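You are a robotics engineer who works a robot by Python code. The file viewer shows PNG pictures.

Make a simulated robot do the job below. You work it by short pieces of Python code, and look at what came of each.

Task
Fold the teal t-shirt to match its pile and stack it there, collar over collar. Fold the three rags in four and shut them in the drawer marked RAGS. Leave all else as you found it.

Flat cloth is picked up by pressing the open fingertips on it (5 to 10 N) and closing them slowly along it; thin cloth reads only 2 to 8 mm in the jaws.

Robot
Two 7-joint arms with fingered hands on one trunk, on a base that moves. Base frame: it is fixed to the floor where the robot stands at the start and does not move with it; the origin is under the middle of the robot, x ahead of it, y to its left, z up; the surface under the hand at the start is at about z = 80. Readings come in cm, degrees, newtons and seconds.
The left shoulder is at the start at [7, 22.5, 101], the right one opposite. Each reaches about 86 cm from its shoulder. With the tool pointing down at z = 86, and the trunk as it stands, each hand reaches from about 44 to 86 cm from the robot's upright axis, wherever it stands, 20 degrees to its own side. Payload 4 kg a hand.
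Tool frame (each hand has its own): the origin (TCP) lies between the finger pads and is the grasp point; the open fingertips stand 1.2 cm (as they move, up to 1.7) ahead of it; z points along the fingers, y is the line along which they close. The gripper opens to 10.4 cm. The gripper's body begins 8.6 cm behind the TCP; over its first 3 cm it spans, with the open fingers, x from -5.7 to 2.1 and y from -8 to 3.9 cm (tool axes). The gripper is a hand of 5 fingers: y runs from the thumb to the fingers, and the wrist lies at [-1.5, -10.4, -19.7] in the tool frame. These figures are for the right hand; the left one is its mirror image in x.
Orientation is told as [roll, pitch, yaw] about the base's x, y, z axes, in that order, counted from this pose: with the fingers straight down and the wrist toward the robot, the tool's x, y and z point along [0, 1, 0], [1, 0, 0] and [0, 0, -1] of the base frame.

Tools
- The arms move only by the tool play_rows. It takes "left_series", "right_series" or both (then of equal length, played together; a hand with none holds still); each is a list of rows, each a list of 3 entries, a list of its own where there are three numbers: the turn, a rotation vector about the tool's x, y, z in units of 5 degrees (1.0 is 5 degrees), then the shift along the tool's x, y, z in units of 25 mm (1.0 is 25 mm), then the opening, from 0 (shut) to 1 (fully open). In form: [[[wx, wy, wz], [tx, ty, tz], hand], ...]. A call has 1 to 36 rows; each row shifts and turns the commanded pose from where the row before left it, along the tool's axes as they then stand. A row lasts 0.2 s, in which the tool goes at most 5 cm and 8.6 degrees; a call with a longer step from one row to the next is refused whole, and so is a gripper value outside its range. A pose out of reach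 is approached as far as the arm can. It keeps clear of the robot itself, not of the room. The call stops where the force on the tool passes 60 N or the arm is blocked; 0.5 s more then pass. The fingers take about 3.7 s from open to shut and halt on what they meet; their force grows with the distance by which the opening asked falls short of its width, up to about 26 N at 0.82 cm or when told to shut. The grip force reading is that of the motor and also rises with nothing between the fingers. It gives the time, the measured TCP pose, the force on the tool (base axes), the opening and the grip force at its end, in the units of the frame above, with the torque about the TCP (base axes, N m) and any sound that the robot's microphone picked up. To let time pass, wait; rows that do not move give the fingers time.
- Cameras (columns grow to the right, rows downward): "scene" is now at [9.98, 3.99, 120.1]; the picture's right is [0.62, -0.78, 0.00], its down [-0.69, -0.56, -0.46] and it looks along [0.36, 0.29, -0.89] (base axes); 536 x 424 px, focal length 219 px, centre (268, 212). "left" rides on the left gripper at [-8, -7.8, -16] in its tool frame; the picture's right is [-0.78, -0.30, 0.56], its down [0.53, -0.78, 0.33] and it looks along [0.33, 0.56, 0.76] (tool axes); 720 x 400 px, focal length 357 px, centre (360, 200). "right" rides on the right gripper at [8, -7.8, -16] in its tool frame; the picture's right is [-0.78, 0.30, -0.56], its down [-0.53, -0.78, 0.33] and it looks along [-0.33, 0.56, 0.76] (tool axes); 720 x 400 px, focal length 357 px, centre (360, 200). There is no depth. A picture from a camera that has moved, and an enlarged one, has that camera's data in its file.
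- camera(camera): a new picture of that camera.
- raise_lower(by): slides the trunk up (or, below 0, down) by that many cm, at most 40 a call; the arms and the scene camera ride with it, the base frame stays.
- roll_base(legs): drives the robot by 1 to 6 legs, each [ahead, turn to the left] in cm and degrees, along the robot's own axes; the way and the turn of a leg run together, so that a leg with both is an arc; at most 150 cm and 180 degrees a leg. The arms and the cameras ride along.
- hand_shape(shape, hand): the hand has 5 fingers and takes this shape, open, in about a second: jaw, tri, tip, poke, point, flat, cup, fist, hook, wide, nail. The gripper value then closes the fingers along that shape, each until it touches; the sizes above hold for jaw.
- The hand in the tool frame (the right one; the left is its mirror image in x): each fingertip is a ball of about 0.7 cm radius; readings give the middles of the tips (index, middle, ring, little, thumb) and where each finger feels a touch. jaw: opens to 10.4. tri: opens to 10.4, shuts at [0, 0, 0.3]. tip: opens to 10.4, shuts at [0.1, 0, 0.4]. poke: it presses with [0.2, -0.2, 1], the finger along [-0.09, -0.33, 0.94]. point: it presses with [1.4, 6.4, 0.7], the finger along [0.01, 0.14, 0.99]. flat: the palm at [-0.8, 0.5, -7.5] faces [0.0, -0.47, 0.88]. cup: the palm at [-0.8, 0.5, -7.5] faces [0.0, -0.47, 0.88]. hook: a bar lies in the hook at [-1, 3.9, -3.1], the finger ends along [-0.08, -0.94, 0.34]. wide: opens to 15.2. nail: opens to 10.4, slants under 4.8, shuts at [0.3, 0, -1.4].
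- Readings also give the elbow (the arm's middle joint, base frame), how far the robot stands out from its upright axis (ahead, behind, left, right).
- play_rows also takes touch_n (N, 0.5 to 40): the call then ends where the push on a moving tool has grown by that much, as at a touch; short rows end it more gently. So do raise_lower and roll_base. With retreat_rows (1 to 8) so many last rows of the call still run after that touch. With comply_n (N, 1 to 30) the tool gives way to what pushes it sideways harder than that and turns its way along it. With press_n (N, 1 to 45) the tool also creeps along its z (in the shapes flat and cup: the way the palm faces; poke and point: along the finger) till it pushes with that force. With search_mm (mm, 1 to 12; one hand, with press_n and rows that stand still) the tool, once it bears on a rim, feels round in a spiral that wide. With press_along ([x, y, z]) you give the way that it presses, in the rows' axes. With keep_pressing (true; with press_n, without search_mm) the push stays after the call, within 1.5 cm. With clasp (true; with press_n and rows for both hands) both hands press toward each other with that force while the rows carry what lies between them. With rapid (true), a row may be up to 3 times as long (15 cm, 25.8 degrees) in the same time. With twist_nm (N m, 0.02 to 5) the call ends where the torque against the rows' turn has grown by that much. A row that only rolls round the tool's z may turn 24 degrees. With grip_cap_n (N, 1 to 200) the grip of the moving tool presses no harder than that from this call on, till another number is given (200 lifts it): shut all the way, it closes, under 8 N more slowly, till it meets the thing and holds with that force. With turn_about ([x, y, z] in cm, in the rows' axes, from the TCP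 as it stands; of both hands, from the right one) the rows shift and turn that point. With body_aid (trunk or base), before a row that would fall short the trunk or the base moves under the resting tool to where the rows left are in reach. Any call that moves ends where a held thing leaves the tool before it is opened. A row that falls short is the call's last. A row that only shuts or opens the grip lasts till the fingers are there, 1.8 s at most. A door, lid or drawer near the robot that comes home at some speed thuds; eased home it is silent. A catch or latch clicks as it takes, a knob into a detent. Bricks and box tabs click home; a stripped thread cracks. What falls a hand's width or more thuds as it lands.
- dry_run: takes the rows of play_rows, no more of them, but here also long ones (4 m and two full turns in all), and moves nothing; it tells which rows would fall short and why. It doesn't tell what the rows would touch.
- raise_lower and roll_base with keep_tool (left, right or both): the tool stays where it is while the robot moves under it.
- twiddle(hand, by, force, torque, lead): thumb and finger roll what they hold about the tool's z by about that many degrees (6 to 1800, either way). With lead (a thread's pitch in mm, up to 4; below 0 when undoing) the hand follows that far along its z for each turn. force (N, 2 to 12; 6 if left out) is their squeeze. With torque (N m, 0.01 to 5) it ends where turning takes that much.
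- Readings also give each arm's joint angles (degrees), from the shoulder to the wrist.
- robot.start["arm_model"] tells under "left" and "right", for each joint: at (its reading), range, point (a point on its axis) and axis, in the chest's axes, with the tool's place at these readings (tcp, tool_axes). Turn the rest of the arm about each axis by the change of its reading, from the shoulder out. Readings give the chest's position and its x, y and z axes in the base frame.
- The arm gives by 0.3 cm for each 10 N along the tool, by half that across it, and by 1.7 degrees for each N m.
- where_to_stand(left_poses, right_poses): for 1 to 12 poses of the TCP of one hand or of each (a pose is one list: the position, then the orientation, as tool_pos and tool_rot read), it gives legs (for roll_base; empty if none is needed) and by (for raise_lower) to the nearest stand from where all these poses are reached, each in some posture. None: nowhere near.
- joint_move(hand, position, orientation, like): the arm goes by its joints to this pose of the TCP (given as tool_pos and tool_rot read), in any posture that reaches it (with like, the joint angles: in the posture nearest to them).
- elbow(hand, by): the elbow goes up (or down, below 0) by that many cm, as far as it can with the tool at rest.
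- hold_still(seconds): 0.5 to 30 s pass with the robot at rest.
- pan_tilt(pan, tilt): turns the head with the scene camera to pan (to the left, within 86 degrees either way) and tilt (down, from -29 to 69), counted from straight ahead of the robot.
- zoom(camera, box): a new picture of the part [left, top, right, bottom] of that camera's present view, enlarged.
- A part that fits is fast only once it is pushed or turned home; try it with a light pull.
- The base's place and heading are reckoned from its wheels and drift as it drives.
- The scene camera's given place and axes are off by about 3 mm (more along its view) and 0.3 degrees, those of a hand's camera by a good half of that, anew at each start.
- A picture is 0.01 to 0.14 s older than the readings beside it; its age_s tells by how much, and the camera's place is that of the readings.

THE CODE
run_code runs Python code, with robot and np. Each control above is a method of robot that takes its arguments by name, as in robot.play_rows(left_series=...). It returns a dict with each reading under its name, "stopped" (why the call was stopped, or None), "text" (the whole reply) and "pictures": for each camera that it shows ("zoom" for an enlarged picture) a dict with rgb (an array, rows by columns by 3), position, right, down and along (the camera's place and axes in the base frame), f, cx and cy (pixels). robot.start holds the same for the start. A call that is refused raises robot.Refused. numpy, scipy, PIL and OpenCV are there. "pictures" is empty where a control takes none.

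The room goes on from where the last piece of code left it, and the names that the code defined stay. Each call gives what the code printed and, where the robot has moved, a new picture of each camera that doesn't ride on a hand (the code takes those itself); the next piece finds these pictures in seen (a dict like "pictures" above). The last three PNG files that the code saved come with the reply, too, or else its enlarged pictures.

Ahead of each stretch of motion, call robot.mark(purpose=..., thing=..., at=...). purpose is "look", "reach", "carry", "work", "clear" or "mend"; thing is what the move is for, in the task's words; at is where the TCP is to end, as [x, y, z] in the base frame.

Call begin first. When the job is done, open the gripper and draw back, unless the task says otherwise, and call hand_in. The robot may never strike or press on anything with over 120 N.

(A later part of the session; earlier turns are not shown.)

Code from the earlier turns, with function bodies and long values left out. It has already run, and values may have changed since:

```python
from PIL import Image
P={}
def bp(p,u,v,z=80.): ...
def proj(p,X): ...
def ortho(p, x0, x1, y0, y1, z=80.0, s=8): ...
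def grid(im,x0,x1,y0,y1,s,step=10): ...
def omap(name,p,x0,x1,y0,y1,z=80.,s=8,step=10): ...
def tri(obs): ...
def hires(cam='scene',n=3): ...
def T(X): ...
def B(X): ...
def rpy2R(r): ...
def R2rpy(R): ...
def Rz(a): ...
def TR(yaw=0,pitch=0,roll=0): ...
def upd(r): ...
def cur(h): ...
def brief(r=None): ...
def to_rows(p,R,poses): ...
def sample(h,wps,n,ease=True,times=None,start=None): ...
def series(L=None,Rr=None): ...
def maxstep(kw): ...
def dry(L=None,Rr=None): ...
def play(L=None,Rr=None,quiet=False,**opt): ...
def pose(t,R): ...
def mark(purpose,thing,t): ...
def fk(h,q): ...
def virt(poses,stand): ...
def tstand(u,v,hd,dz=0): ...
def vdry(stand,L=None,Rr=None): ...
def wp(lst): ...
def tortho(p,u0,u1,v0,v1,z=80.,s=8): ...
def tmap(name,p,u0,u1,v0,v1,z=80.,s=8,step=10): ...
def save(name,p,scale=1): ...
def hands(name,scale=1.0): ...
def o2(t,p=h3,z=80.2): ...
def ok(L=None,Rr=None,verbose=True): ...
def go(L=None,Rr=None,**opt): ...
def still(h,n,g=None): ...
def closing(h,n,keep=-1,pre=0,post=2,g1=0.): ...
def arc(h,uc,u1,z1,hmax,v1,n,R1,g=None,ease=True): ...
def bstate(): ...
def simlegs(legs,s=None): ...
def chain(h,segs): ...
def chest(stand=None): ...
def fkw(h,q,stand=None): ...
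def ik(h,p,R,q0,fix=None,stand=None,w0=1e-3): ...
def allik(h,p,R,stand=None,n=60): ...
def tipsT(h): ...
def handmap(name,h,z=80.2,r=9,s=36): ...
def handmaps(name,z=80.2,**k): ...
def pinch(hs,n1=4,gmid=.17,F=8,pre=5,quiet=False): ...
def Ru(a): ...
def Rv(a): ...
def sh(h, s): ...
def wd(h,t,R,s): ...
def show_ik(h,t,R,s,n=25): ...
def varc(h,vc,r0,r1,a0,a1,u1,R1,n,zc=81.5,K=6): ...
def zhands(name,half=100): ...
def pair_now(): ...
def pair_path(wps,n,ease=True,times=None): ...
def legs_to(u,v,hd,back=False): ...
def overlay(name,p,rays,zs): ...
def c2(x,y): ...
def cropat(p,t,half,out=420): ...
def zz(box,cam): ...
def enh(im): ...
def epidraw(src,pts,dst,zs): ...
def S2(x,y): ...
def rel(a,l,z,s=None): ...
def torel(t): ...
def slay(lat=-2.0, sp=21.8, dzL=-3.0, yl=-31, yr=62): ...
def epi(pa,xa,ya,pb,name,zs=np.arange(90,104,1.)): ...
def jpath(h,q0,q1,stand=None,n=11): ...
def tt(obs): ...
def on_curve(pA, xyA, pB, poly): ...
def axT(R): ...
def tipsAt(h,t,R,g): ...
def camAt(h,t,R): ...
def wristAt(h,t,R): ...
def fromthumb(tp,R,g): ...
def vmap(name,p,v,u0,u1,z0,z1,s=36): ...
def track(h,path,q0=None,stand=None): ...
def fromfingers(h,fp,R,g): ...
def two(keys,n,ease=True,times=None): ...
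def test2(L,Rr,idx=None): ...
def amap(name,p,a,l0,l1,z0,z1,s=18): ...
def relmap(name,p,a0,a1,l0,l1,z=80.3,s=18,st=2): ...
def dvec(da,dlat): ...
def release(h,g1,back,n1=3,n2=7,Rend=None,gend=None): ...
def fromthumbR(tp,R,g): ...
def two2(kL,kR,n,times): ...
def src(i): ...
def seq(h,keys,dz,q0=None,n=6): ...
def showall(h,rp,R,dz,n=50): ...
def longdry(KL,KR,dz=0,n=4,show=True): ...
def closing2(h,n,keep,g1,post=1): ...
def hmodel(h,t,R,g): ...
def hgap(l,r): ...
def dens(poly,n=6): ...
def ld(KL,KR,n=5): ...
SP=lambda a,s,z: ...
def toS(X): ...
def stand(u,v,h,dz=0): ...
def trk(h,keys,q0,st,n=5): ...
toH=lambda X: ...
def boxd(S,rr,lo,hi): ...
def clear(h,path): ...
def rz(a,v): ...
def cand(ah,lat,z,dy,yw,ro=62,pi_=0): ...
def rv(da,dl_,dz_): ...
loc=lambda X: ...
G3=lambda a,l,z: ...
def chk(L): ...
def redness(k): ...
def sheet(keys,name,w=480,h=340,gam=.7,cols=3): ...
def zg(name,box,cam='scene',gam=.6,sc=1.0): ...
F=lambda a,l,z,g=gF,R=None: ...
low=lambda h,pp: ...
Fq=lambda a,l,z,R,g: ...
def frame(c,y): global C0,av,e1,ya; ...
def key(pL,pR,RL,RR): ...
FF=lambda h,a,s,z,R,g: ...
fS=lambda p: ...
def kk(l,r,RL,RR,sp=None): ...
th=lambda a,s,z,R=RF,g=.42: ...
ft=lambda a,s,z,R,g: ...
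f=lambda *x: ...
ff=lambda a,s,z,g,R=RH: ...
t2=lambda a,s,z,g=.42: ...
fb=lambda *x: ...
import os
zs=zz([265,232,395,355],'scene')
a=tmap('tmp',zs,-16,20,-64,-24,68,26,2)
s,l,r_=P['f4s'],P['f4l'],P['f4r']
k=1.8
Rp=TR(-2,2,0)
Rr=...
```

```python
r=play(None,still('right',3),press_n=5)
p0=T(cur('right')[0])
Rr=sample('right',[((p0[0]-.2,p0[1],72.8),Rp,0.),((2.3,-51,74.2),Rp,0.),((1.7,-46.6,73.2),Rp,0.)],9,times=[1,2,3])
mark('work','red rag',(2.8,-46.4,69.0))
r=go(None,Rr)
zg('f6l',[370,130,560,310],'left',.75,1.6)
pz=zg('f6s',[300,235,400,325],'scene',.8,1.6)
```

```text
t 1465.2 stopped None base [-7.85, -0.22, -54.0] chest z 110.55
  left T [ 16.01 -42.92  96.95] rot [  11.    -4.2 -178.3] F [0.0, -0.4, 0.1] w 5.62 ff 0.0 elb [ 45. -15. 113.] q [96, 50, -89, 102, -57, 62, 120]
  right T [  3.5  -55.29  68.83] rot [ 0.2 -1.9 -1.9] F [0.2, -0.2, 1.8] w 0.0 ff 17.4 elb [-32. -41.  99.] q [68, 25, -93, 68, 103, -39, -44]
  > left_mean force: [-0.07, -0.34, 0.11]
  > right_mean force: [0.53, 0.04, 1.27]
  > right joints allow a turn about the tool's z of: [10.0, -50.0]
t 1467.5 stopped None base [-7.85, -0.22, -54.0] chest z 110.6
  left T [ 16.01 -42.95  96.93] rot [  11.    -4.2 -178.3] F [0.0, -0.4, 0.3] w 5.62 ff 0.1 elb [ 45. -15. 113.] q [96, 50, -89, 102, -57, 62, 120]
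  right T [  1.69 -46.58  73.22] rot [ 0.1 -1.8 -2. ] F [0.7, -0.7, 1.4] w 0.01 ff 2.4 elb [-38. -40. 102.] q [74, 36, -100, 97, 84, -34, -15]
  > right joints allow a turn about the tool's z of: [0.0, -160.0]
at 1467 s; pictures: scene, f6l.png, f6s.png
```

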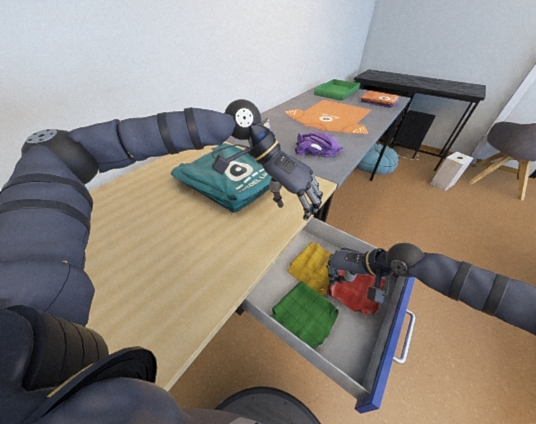

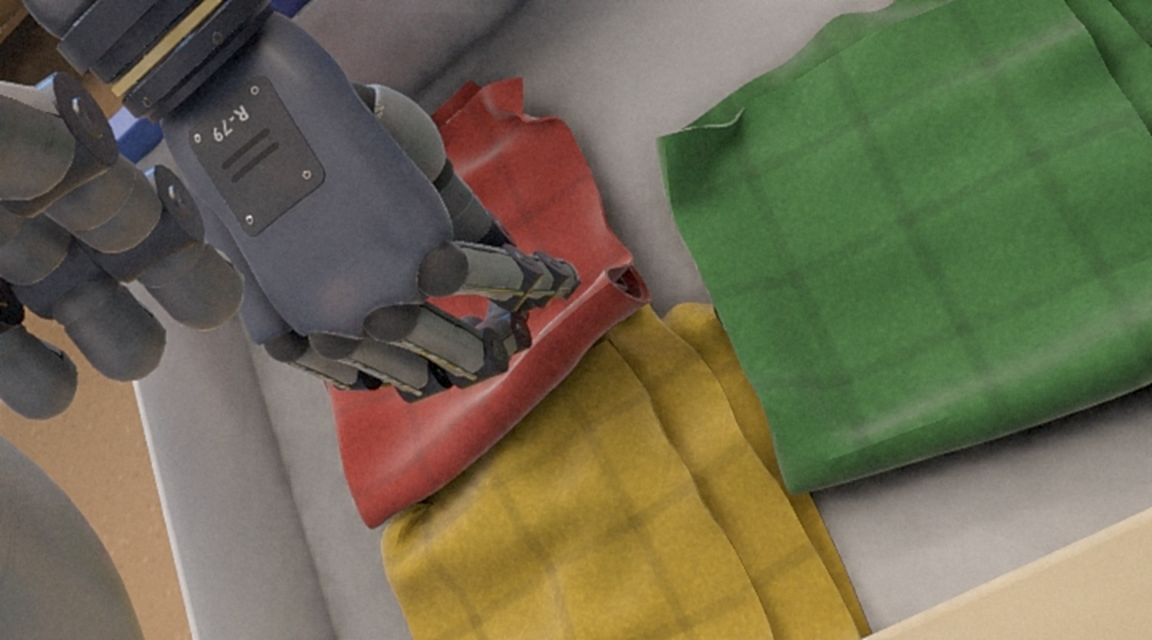

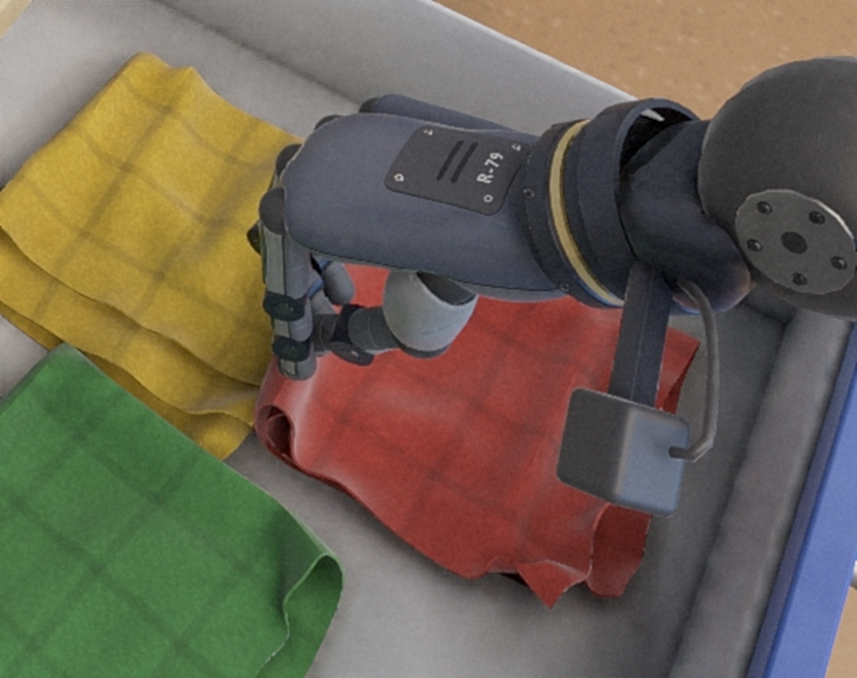

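```python
print(tipsT('right').round(1))
Rr=sample('right',[((1.7,-46.4,71.9),Rp,0.),((2.8,-46.3,69.1),Rp,0.)],7,times=[1,3])
print(test2(None,Rr),clear('right',Rr))
r=go(None,Rr,quiet=True)
r=play(None,still('right',4),press_n=5)
p0=T(cur('right')[0])
Rr=sample('right',[((p0[0]-.3,p0[1]-.2,73.5),Rp,.03),((-2,-48,80.5),TR(-2,8,0),.06),((-15,-50,85),TR(-2,22,0),.1)],13,times=[1,2.6,5])
print(test2(None,Rr),clear('right',Rr))
mark('clear','red rag',(-15,-50,85))
r=go(None,Rr)
P['f7l']=zg('f7l',[370,90,700,370],'left',.8,1.8)
P['f7r']=zg('f7r',[0,55,400,380],'right',.75,1.8)
P['f7s']=zg('f7s',[260,220,420,360],'scene',.85,1.8)
```

```text
[[  2.  -45.6  72.8]
 [  1.7 -47.8  73. ]
 [  1.9 -49.4  73.2]
 [  2.1 -50.9  74.4]
 [  1.8 -46.6  73.6]]
right [[73, 35, -101, 96, 83, -33, -15], [71, 35, -101, 95, 82, -32, -16], [70, 33, -101, 92, 82, -31, -16], [70, 32, -102, 92, 82, -31, -16]] elb z [102, 101, 100, 100] maxerr 0.0
True {'table': 11.6, 'lwall': 11.4, 'rwall': 11.2, 'front': 8.3, 'floor': 1.0}
t 1470.5 stopped None base [-7.85, -0.22, -54.0] chest z 110.53
  left T [ 16.   -42.92  96.95] rot [  11.    -4.2 -178.3] F [-0.3, -0.4, 0.4] w 5.62 ff 0.1 elb [ 45. -15. 113.] q [96, 50, -89, 102, -57, 62, 120]
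  right T [  2.84 -46.3   68.71] rot [-0.3 -2.2 -2. ] F [0.2, -1.1, 4.7] w 0.0 ff 18.3 elb [-36. -40. 100.] q [70, 32, -102, 91, 82, -30, -16]
  > left_mean force: [-0.32, -0.47, 0.28]
  > right_mean force: [0.15, -1.49, 2.3]
  > right joints allow a turn about the tool's z of: [0.0, -150.0]
right [[76, 36, -100, 98, 85, -34, -15], [77, 48, -94, 104, 97, -36, -27], [70, 62, -84, 106, 117, -38, -51], [64, 70, -77, 104, 132, -42, -68]] elb z [103, 105, 104, 104] maxerr 0.01
True {'table': 11.3, 'lwall': 11.3, 'rwall': 11.2, 'front': 6.0, 'floor': 1.1}
t 1473.5 stopped None base [-7.85, -0.22, -54.0] chest z 110.51
  left T [ 15.99 -42.94  96.95] rot [  11.    -4.2 -178.3] F [-0.9, 0.1, 1.1] w 5.62 ff 0.0 elb [ 45. -15. 113.] q [96, 50, -89, 102, -57, 62, 120]
  right T [-14.94 -49.98  84.98] rot [  0.2 -22.   -2.3] F [1.0, -0.3, 0.9] w 1.03 ff 0.0 elb [-54. -29. 105.] q [65, 70, -79, 104, 132, -42, -68]
  > right joints allow a turn about the tool's z of: [20.0, -150.0]
at 1473 s; pictures: scene, f7l.png, f7r.png, f7s.png
```

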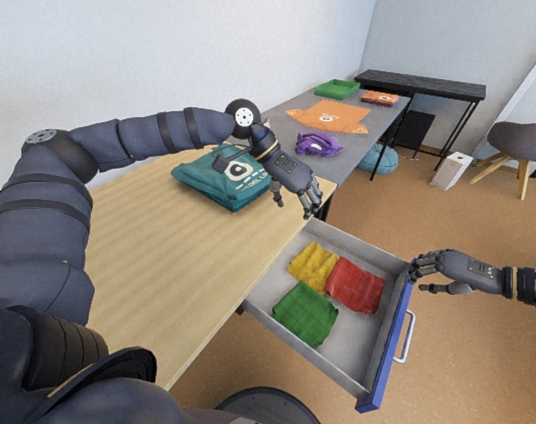

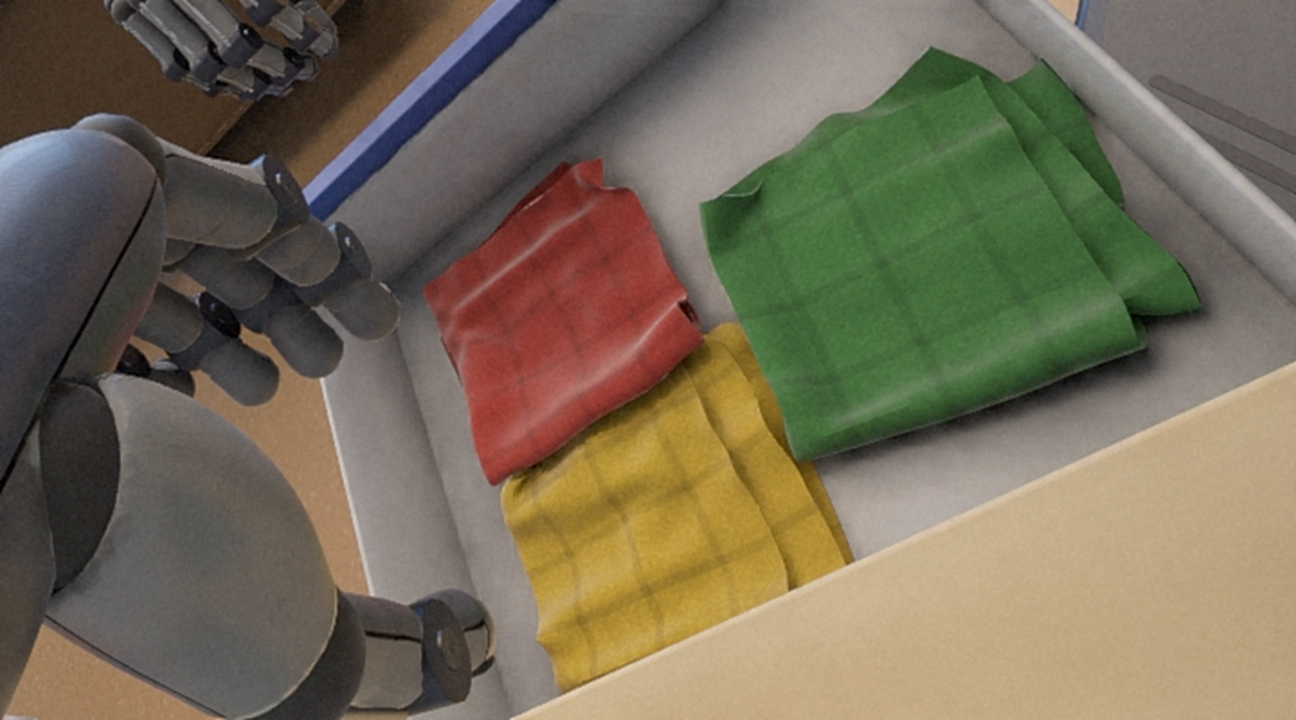

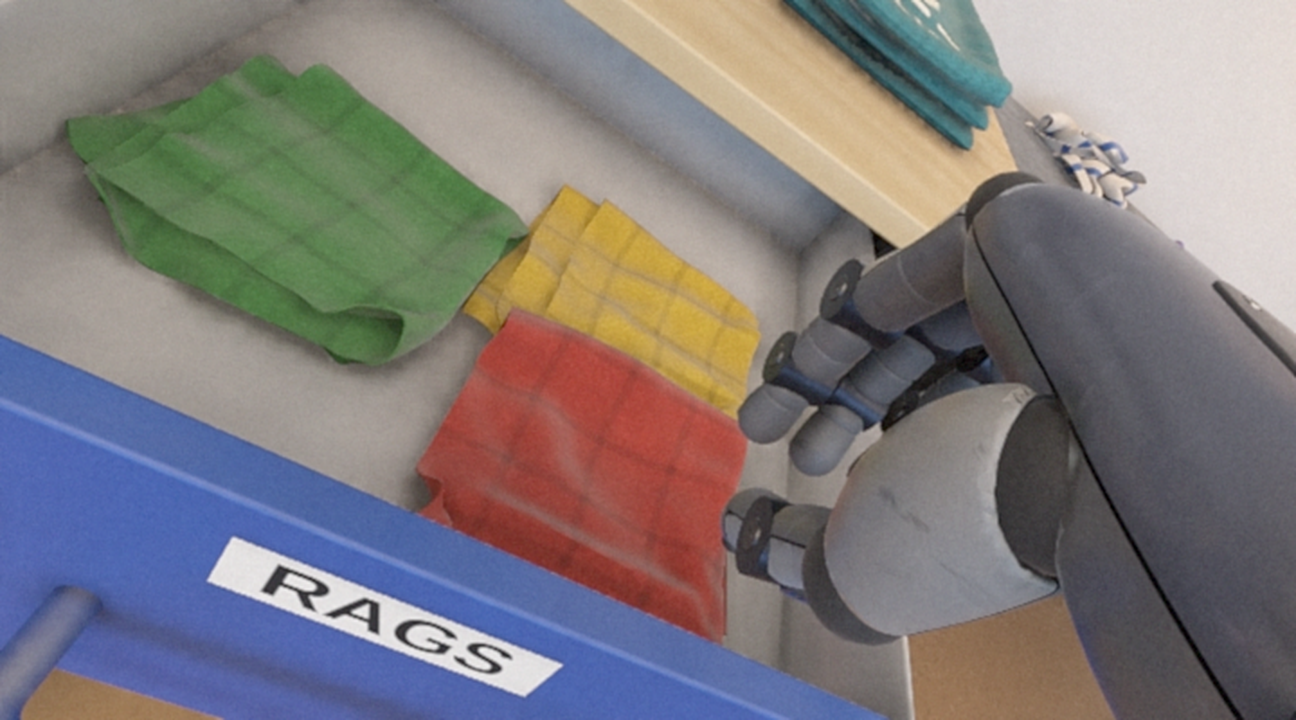

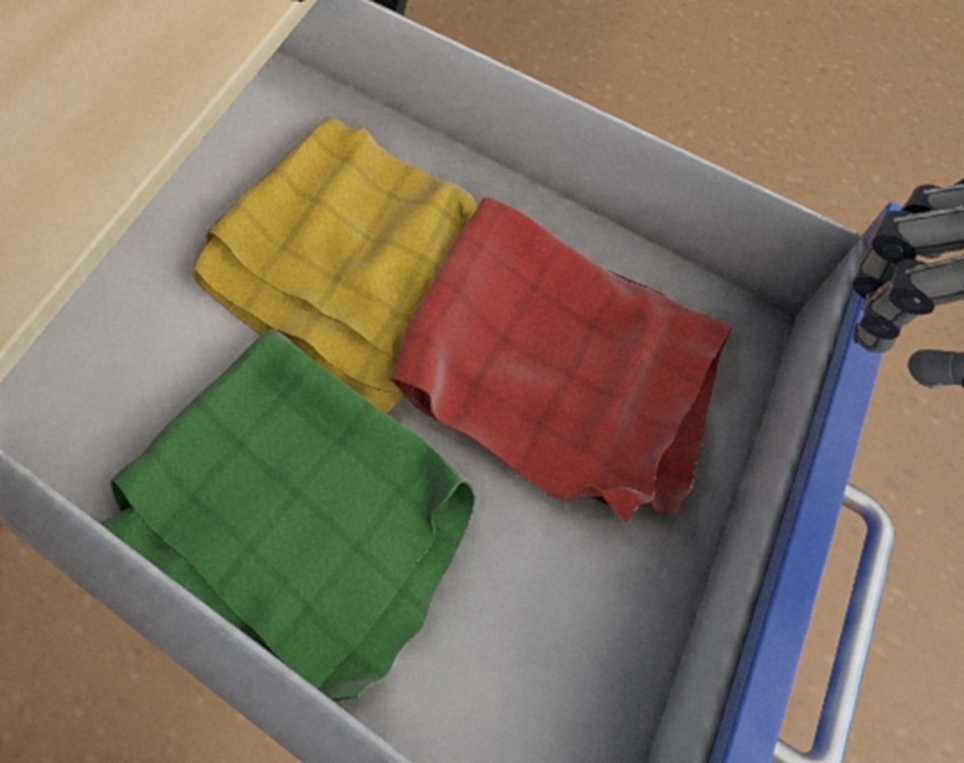

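```python
s,l,r_=P['f7s'],P['f7l'],P['f7r']; k=1.8
for nm,obs in [('red ridge hem',[(s,432/k,398/k),(l,682/k,301/k)]),('red crease hem',[(s,391/k,377/k),(l,703/k,335/k),(r_,513/k,309/k)]),('red crease far',[(s,484/k,198/k),(l,494/k,485/k)]),
  ('green loop',[(s,466/k,482/k),(l,701/k,203/k),(r_,403/k,315/k)]),('green curl',[(s,432/k,520/k),(l,760/k,181/k),(r_,345/k,310/k)]),
  ('green L1',[(l,980/k,76/k),(r_,87/k,168/k)]),('green L2',[(l,931/k,47/k),(r_,84/k,170/k)]),('green L3',[(l,1042/k,59/k),(r_,69/k,118/k)]),('green inner crease',[(l,1198/k,305/k),(r_,265/k,55/k)]),('green outer crease',[(s,114/k,482/k),(l,1140/k,322/k),(r_,315/k,64/k)])]:
    X=tt(obs); print(nm,X[0].round(1),np.round(X[1],0).tolist())
zl=zz([470,90,700,300],'left')
a=tmap('tmp',zl,-8,16,-46,-22,68,36,2); os.remove('tmp.png'); Image.fromarray((255*(a/255.)**.7).astype(np.uint8)).save('f7m.png')
zg('f7g',[20,70,200,230],'right',.6,1.8)
```

```text
red ridge hem [  1.6 -44.4  69.8] [[0.0, -0.0], [0.0, -0.0]]
red crease hem [  3.6 -44.7  68.6] [[4.0, 4.0], [2.0, 3.0], [2.0, -3.0]]
red crease far [  4.6 -58.5  69.7] [[1.0, -1.0], [1.0, -0.0]]
green loop [ -2.  -40.9  70.2] [[2.0, 3.0], [3.0, 0.0], [5.0, -1.0]]
green curl [ -1.7 -38.6  68.8] [[5.0, 6.0], [0.0, 4.0], [3.0, -4.0]]
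green L1 [ -0.8 -28.4  67.6] [[2.0, -3.0], [4.0, 2.0]]
green L2 [ -2.4 -29.1  69.2] [[2.0, -2.0], [4.0, 2.0]]
green L3 [  0.6 -26.5  68.1] [[1.0, -1.0], [2.0, 1.0]]
green inner crease [ 12.  -28.3  67.3] [[5.0, -4.0], [4.0, 2.0]]
green outer crease [ 12.5 -30.4  68.8] [[3.0, 7.0], [4.0, 4.0], [6.0, -2.0]]
at 1473 s; pictures: f7m.png, f7g.png
```

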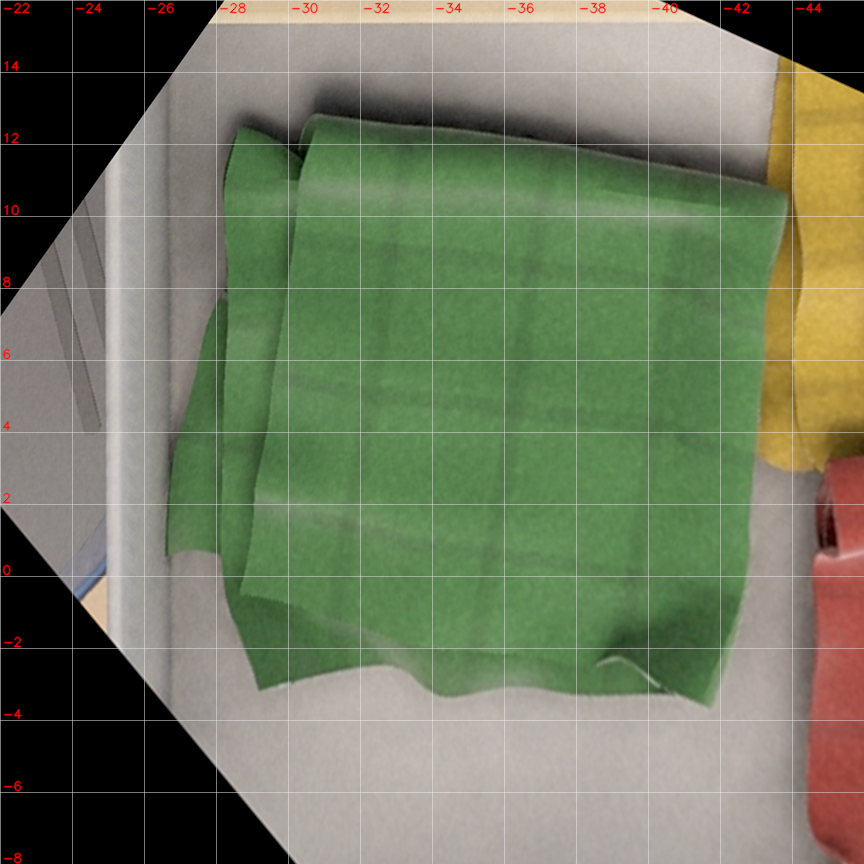

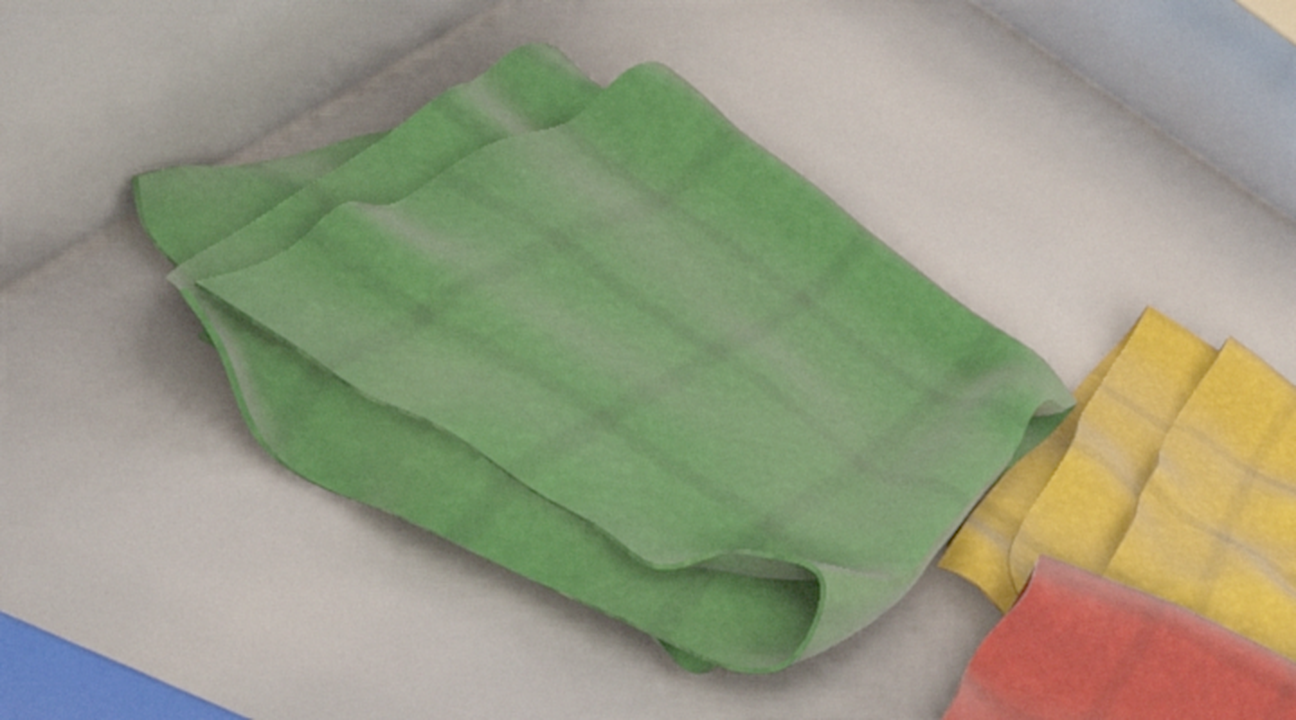

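```python
def fr(d): return {'face':((-15.8+d,-66,64),(-13.7+d,-24,77.3)),'bar':((-20.3+d,-53.8,68.6),(-15.8+d,-38.3,70.2)),'table':((18.0,-90,76.5),(95,90,80))}
def cl2(p,R,g,d):
    S,rr=hmodel('right',np.array(p,float),R,g); return {k:round(float(boxd(S,rr,lo,hi)),1) for k,(lo,hi) in fr(d).items()}
for pit in (42,50,55,60):
    for z in (72.6,73.2):
        R=TR(0,pit,0); print(pit,z,cl2((-17.5,-44,z),R,.08,0),cl2((16.8,-44,z),R,.08,34.3))
Rq=TR(0,52,0)
Rr=sample('right',[((-21.5,-47,81.5),TR(-1,38,0),.08),((-20.5,-44.3,74.2),Rq,.08),((-17.5,-44,72.9),Rq,.08),((-8,-44,72.9),Rq,.08),((17,-44,72.9),Rq,.08)],30)
print(test2(None,Rr,[4,8,12,20,29])); print([cl2(T(a[0]),a[1],a[2],0) for a in Rr[:12]])
```

```text
42 72.6 {'face': -0.2, 'bar': 0.6, 'table': 33.8} {'face': -0.2, 'bar': 0.6, 'table': -0.1}
42 73.2 {'face': -0.2, 'bar': 1.2, 'table': 33.8} {'face': -0.2, 'bar': 1.2, 'table': -0.1}
50 72.6 {'face': -0.1, 'bar': 0.5, 'table': 33.9} {'face': -0.1, 'bar': 0.5, 'table': 0.4}
50 73.2 {'face': -0.1, 'bar': 1.1, 'table': 33.8} {'face': -0.1, 'bar': 1.1, 'table': 0.4}
55 72.6 {'face': -0.0, 'bar': 0.5, 'table': 33.9} {'face': -0.0, 'bar': 0.5, 'table': 0.7}
55 73.2 {'face': -0.0, 'bar': 1.1, 'table': 33.9} {'face': -0.0, 'bar': 1.1, 'table': 0.7}
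60 72.6 {'face': 0.0, 'bar': 0.4, 'table': 34.0} {'face': 0.0, 'bar': 0.4, 'table': 1.0}
60 73.2 {'face': 0.0, 'bar': 1.0, 'table': 33.9} {'face': 0.0, 'bar': 1.0, 'table': 0.8}
right [[53, 76, -74, 102, 153, -45, -92], [14, 68, -44, 91, 164, -58, -116], [12, 56, -43, 85, 161, -58, -120], [25, 36, -55, 86, 150, -38, -112], [33, 17, -62, 73, 145, -30, -111]] elb z [105, 97, 91, 85, 84] maxerr 0.02
True
[{'face': 6.1, 'bar': 13.2, 'table': 31.5}, {'face': 6.1, 'bar': 13.1, 'table': 32.2}, {'face': 6.1, 'bar': 12.9, 'table': 33.2}, {'face': 6.3, 'bar': 12.5, 'table': 34.5}, {'face': 6.4, 'bar': 11.8, 'table': 35.9}, {'face': 6.2, 'bar': 10.9, 'table': 37.1}, {'face': 5.8, 'bar': 9.8, 'table': 37.7}, {'face': 4.7, 'bar': 8.0, 'table': 37.6}, {'face': 3.6, 'bar': 5.5, 'table': 37.4}, {'face': 3.2, 'bar': 3.2, 'table': 37.0}, {'face': 2.4, 'bar': 1.6, 'table': 36.3}, {'face': -0.0, 'bar': 0.8, 'table': 33.9}]
at 1473 s; pictures: scene
```

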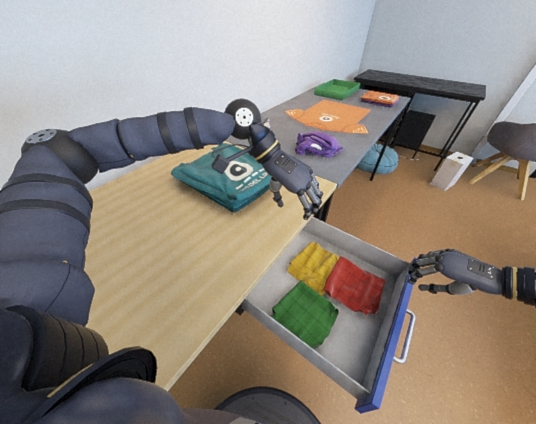

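```python
Rq=TR(0,58,0)
Rr=sample('right',[((-21,-47,81.5),TR(-1,40,0),.08),((-20.8,-44.4,74.8),Rq,.08),((-18.8,-44,73.3),Rq,.08),((-17.0,-44,73.2),Rq,.08)],15,times=[2,4,5,6.6])
print(test2(None,Rr),[cl2(T(a[0]),a[1],a[2],0)['face'] for a in Rr],min(cl2(T(a[0]),a[1],a[2],0)['bar'] for a in Rr))
mark('reach','drawer marked RAGS',(-17,-44,73.2))
r=go(None,Rr)
zg('g1s',[360,260,480,380],'scene',.85,1.6)
hands('g1')
```

```text
right [[48, 77, -72, 100, 160, -47, -101], [8, 60, -35, 84, 164, -67, -119], [8, 53, -36, 79, 162, -68, -122], [8, 52, -36, 80, 162, -67, -122]] elb z [104, 93, 89, 89] maxerr 0.03
True [6.1, 5.9, 6.0, 6.0, 5.5, 4.5, 3.6, 3.3, 3.2, 2.0, 1.0, 0.3, -0.2, -0.4, -0.5] 1.0
t 1477.0 stopped None base [-7.85, -0.22, -54.0] chest z 110.44
  left T [ 15.97 -42.93  96.94] rot [  11.    -4.2 -178.3] F [-0.4, -0.7, 0.7] w 5.62 ff 0.1 elb [ 45. -15. 113.] q [96, 50, -89, 102, -57, 62, 120]
  right T [-17.16 -44.04  73.19] rot [  0.1 -57.9  -0.1] F [-0.7, -3.5, 0.5] w 0.82 ff 0.1 elb [-49. -18.  87.] q [2, 45, -21, 80, 148, -71, -113]
  > right_touch: [[0.2, 1.19, 1.23], [-1.01, 2.88, 0.06], -, -, -]
  > right joints allow a turn about the tool's z of: [100.0, -100.0]
at 1477 s; pictures: scene, g1s.png, g1.png
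```

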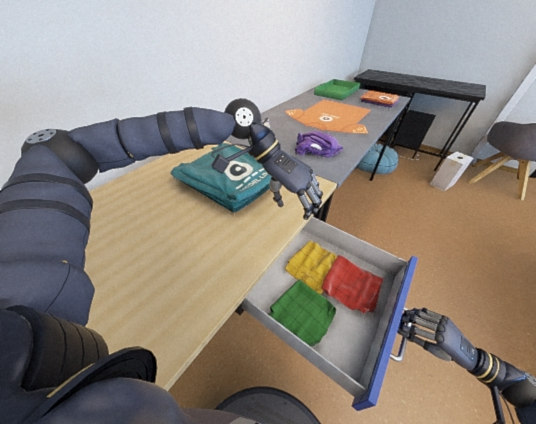

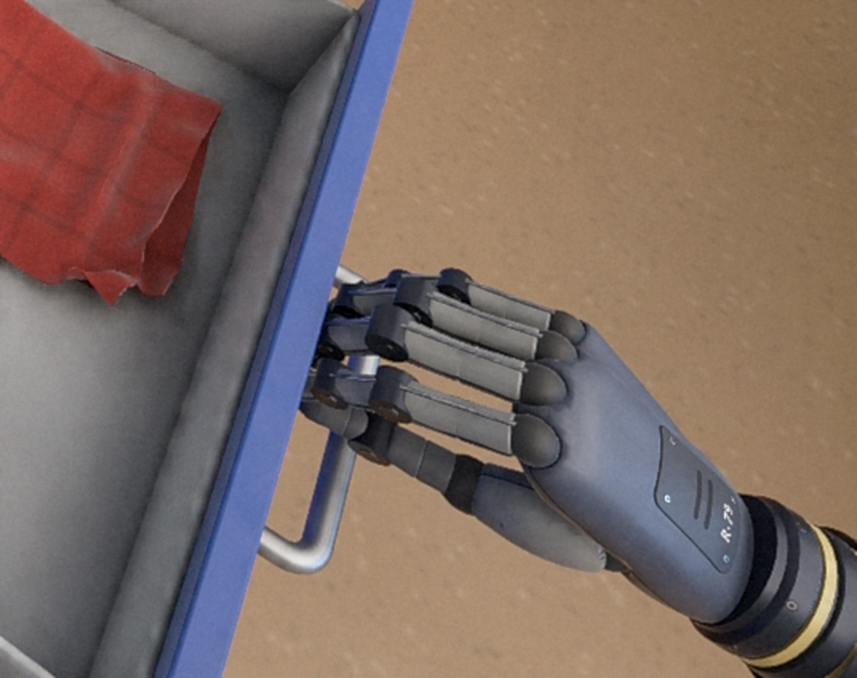

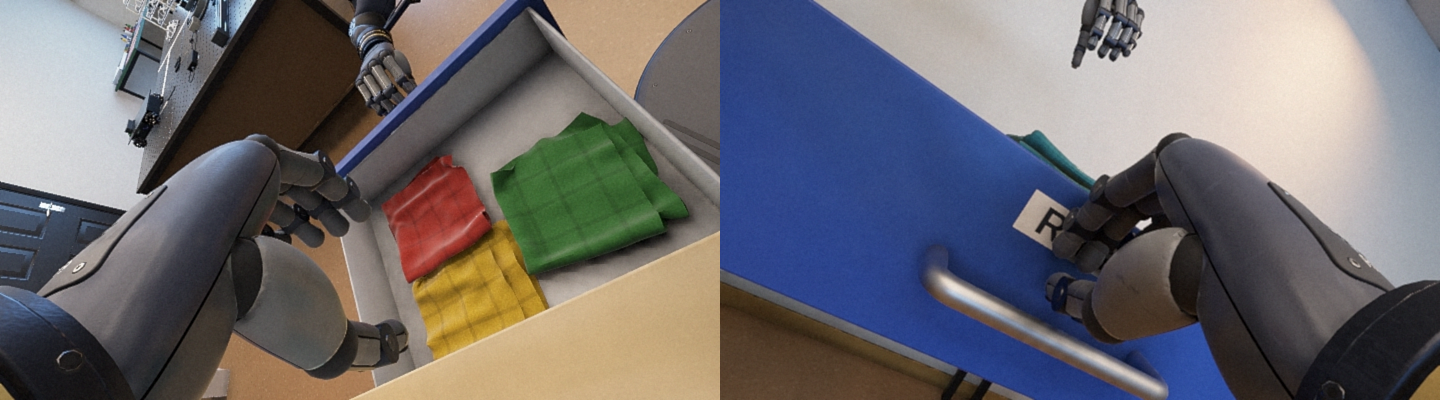

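```python
Rr=sample('right',[((13.3,-44,73.2),Rq,.08)],22)
print(test2(None,Rr))
mark('work','drawer marked RAGS',(16.8,-44,73.2))
r=go(None,Rr)
print(r['text'][-300:])
pz=zg('g2s',[225,200,365,340],'scene',.85,1.6); P['g2s']=pz
hands('g2')
```

```text
right [[6, 40, -26, 83, 144, -63, -111], [12, 30, -33, 83, 137, -53, -108], [18, 21, -39, 78, 133, -46, -107], [21, 15, -42, 74, 131, -44, -107]] elb z [84, 82, 81, 80] maxerr 0.0
True
t 1481.9 stopped None base [-7.85, -0.22, -54.0] chest z 110.57
  left T [ 15.96 -42.96  96.94] rot [  11.    -4.2 -178.3] F [-0.4, 0.1, 0.3] w 5.62 ff 0.1 elb [ 45. -15. 113.] q [96, 50, -89, 102, -57, 62, 120]
  right T [ 13.4  -44.01  73.16] rot [  0. -58.  -0.] F [-0.8, -2.3, -1.0] w 0.9 ff 0.1 elb [-30. -24.  81.] q [20, 13, -38, 73, 126, -46, -105]
  > right_touch: [[0.42, 1.17, 1.21], [-1.04, 2.98, 0.12], -, -, -]
  > right joints allow a turn about the tool's z of: [90.0, -120.0]
: [90.0, -120.0]
trunk travel left (down, up): [-60.0, 34.0]
robot x, y, heading: [-7.85, -0.22, -54.0]
stands out: [56.0, 27.0, 53.0, 36.0]
chest position: [-7.81, -0.53, 110.57]
chest axes: [[0.5831, -0.8124, -0.0001], [0.8124, 0.5831, 0.0003], [-0.0001, -0.0003, 1.0]]
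head pan, tilt: [22.1, 43.9]
at 1482 s; pictures: scene, g2s.png, g2.png
```

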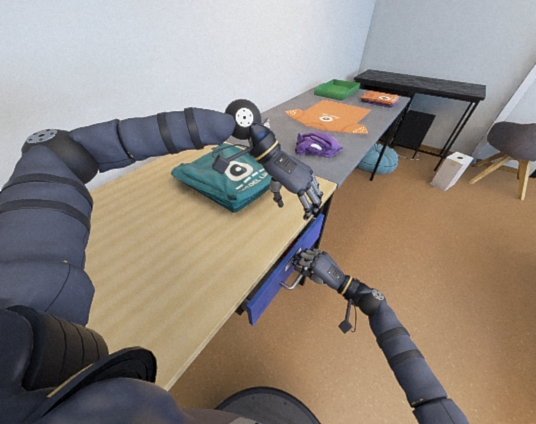

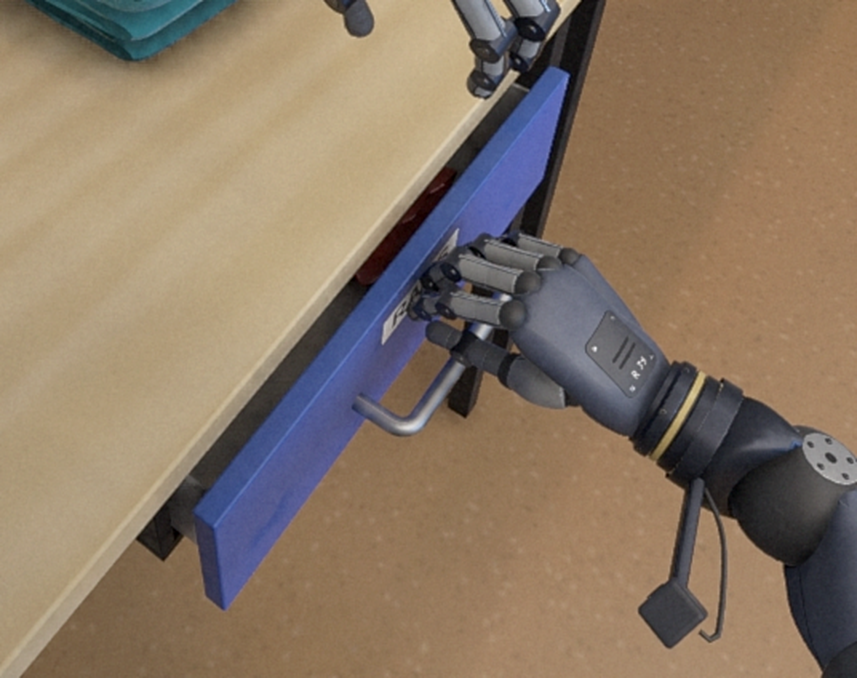

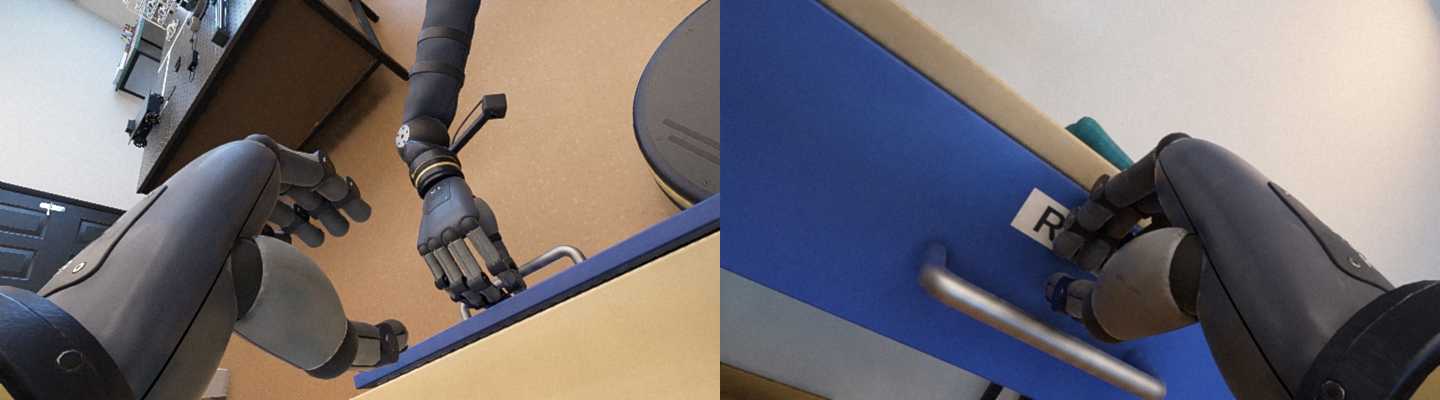

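```python
Rr=chain('right',[([((15.4,-44,72.95),Rq,.08)],5),([((17.9,-44,72.95),Rq,.08)],12)])
r=go(None,Rr,touch_n=9)
print([l for l in r['text'].split('\n') if 'sound' in l.lower() or 'stop' in l.lower()])
pz=zg('g3s',[225,200,365,340],'scene',.85,1.6); P['g3s']=pz
hands('g3')
```

```text
t 1485.1 stopped stopped in row 14 (right hand): the force on the tool changed by as much as was asked; the commanded pose now lies on the row's line, as far along as the tool got base [-7.84, -0.23, -54.0] chest z 110.56
  left T [ 15.91 -42.95  96.95] rot [  11.    -4.2 -178.3] F [0.0, 0.1, -0.3] w 5.62 ff 0.0 elb [ 45. -15. 113.] q [96, 50, -89, 102, -57, 62, 120]
  right T [ 16.43 -44.04  73.05] rot [  0.1 -58.1  -0.1] F [-3.6, -3.8, -0.7] w 0.79 ff 0.0 elb [-27. -24.  81.] q [22, 8, -38, 69, 125, -45, -106]
  > right_touch: [[0.59, 1.14, 1.2], [-1.06, 2.94, 0.1], -, -, -]
  > right joints allow a turn about the tool's z of: [90.0, -120.0]
  > heard: thud
  > stopped in row 14 (right hand): the force on the tool changed by as much as was asked; the commanded pose now lies on the row's line, as far along as the tool got
["stopped in row 14 (right hand): the force on the tool changed by as much as was asked; the commanded pose now lies on the row's line, as far along as the tool got"]
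at 1485 s; pictures: scene, g3s.png, g3.png
```

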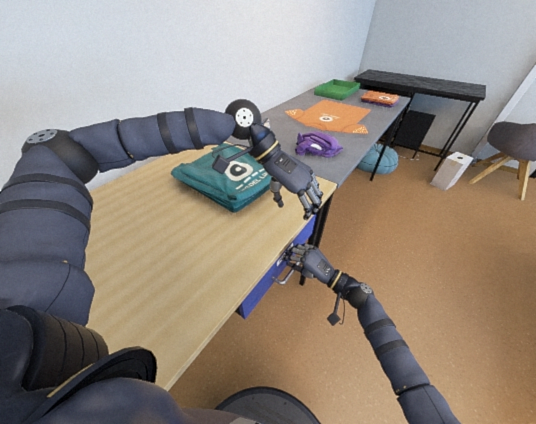

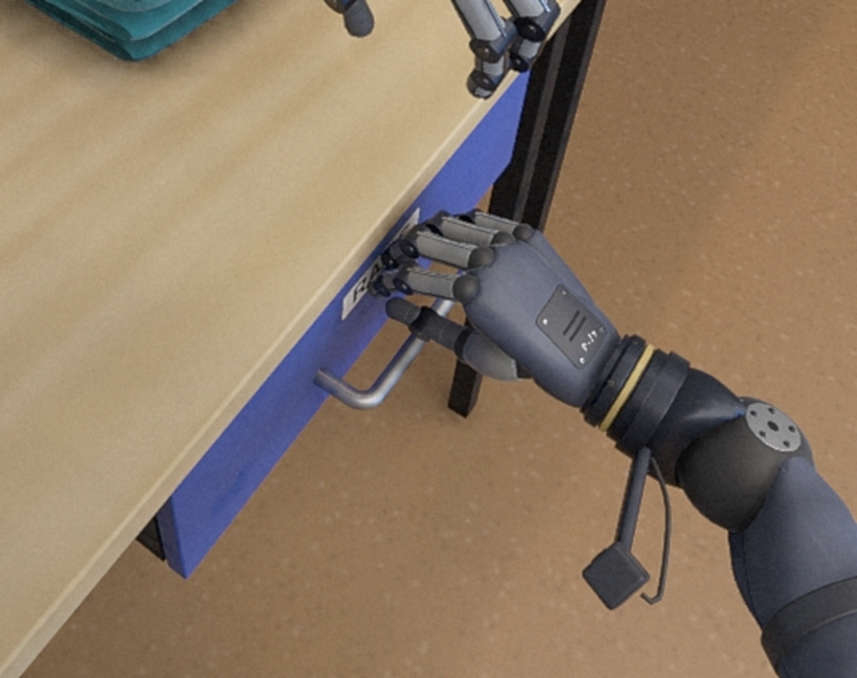

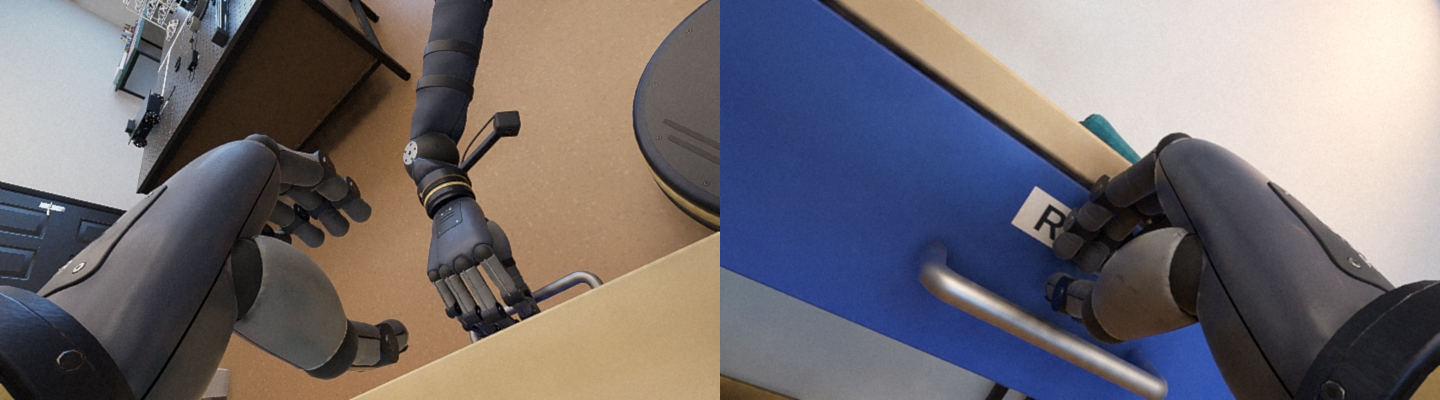

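```python
Rr=sample('right',[((10,-44,74.2),Rq,.12),((0,-44,79),TR(-8,48,0),.55),((-10,-44,88),TR(-25,35,0),1.)],20,times=[1,2.2,3.6])
L=sample('left',[((14,-41,100),TR(-178,4,11),1.)],20)
print(test2(L,Rr),[cl2(T(a[0]),a[1],a[2],34.3) for a in Rr[:10:2]],min(float(hgap((T(a[0]),a[1],a[2]),(T(b[0]),b[1],b[2]))[0]) for a,b in zip(L,Rr)))
mark('clear','drawer marked RAGS',(-10,-44,88))
r=go(L,Rr)
pz=zg('g4s',[150,120,380,350],'scene',.85,2.0); P['g4s']=pz
hands('g4')
```

```text
left [[97, 50, -89, 103, -57, 62, 121], [99, 50, -89, 105, -57, 62, 123], [100, 50, -89, 106, -57, 62, 126], [100, 50, -88, 107, -57, 62, 126]] elb z [113, 114, 114, 114] maxerr 0.0
right [[18, 16, -37, 78, 126, -47, -103], [14, 37, -37, 102, 121, -32, -84], [22, 65, -47, 125, 88, -11, -31], [12, 68, -31, 132, 65, -20, -2]] elb z [80, 84, 96, 98] maxerr 0.09
True [{'face': 0.5, 'bar': 0.9, 'table': 1.2}, {'face': 1.8, 'bar': 0.9, 'table': 2.2}, {'face': 4.5, 'bar': 2.3, 'table': 4.4}, {'face': 7.5, 'bar': 5.5, 'table': 7.1}, {'face': 10.7, 'bar': 9.5, 'table': 10.2}] 14.1
t 1489.4 stopped None base [-7.85, -0.22, -54.0] chest z 110.56
  left T [ 14.06 -40.97  99.96] rot [  11.    -4.2 -177.8] F [1.5, -0.4, -0.8] w 10.2 ff 0.1 elb [ 45. -14. 115.] q [100, 51, -88, 107, -57, 62, 127]
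  right T [ -9.87 -43.98  87.9 ] rot [  0.  -35.2 -24.7] F [1.9, -0.8, 0.8] w 9.99 ff 0.0 elb [-56. -23. 101.] q [20, 72, -41, 132, 60, -15, 4]
  > left joints allow a turn about the tool's z of: [310.0, -30.0]
  > right joints allow a turn about the tool's z of: [40.0, 0.0]
at 1489 s; pictures: scene, g4s.png, g4.png
```

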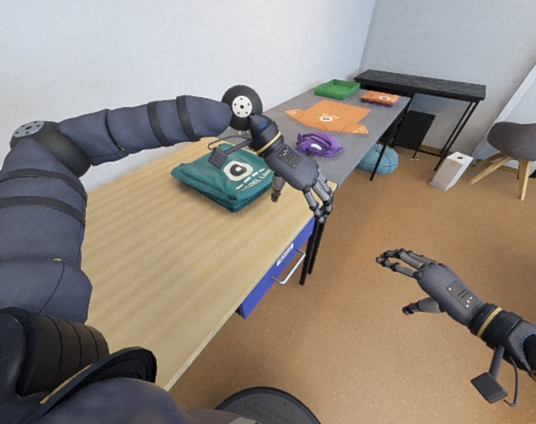

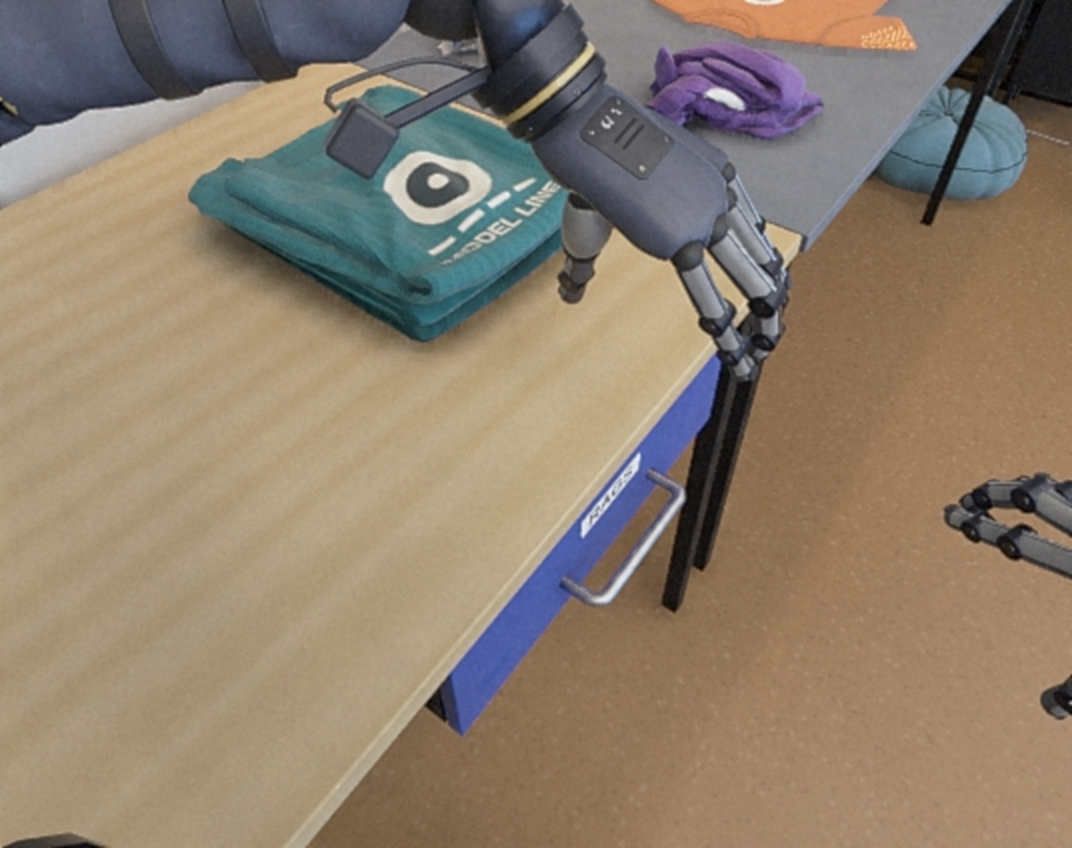

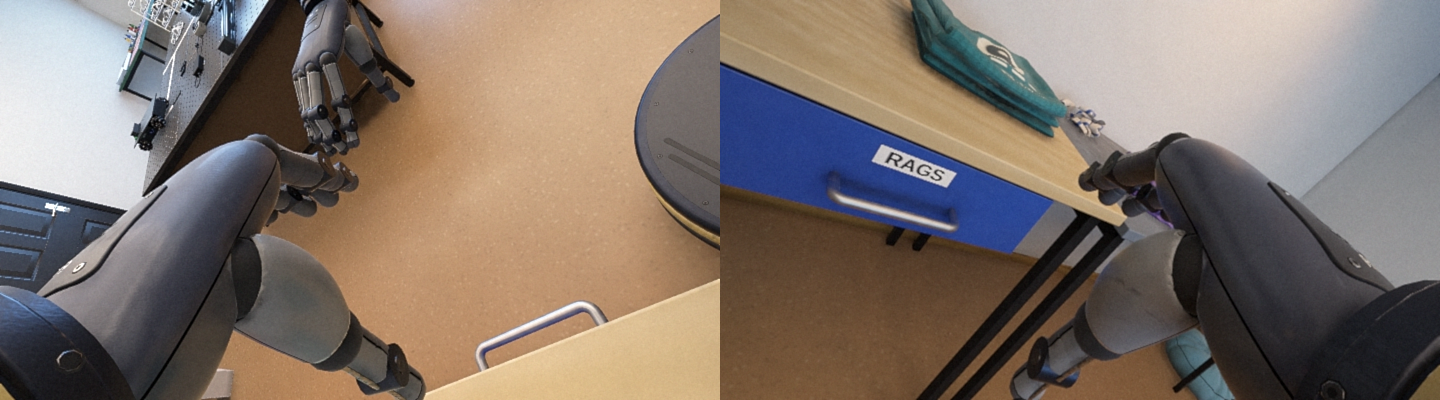

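```python
l=P['g4L']; r_=P['g4R']; s=P['g4s']
for nm,obs in [('bar left bend',[(s,598/2,601/2),(l,584,305),(r_,116,197)]),('bar right bend',[(s,681/2,493/2),(l,482,349),(r_,232,227)]),('front left low',[(s,461/2,735/2)])]:
    if len(obs)>1:
        X=tt(obs); print(nm,X[0].round(1),np.round(X[1],0).tolist())
a=tmap('tmp',s,8,24,-70,-20,69.4,16,2); b=tmap('tmp',s,8,24,-70,-20,80,16,2); os.remove('tmp.png')
Image.fromarray(np.vstack([a,b])).save('g5m.png')
zg('g5p',[160,135,300,225],'scene',.8,1.8)
zg('g5r',[170,0,400,150],'right',.7,1.5)
```

```text
bar left bend [ 14.6 -38.5  69.7] [[3.0, 1.0], [5.0, 2.0], [3.0, -2.0]]
bar right bend [ 14.6 -51.6  69.9] [[1.0, 2.0], [1.0, 2.0], [2.0, -1.0]]
at 1489 s; pictures: g5m.png, g5p.png, g5r.png
```

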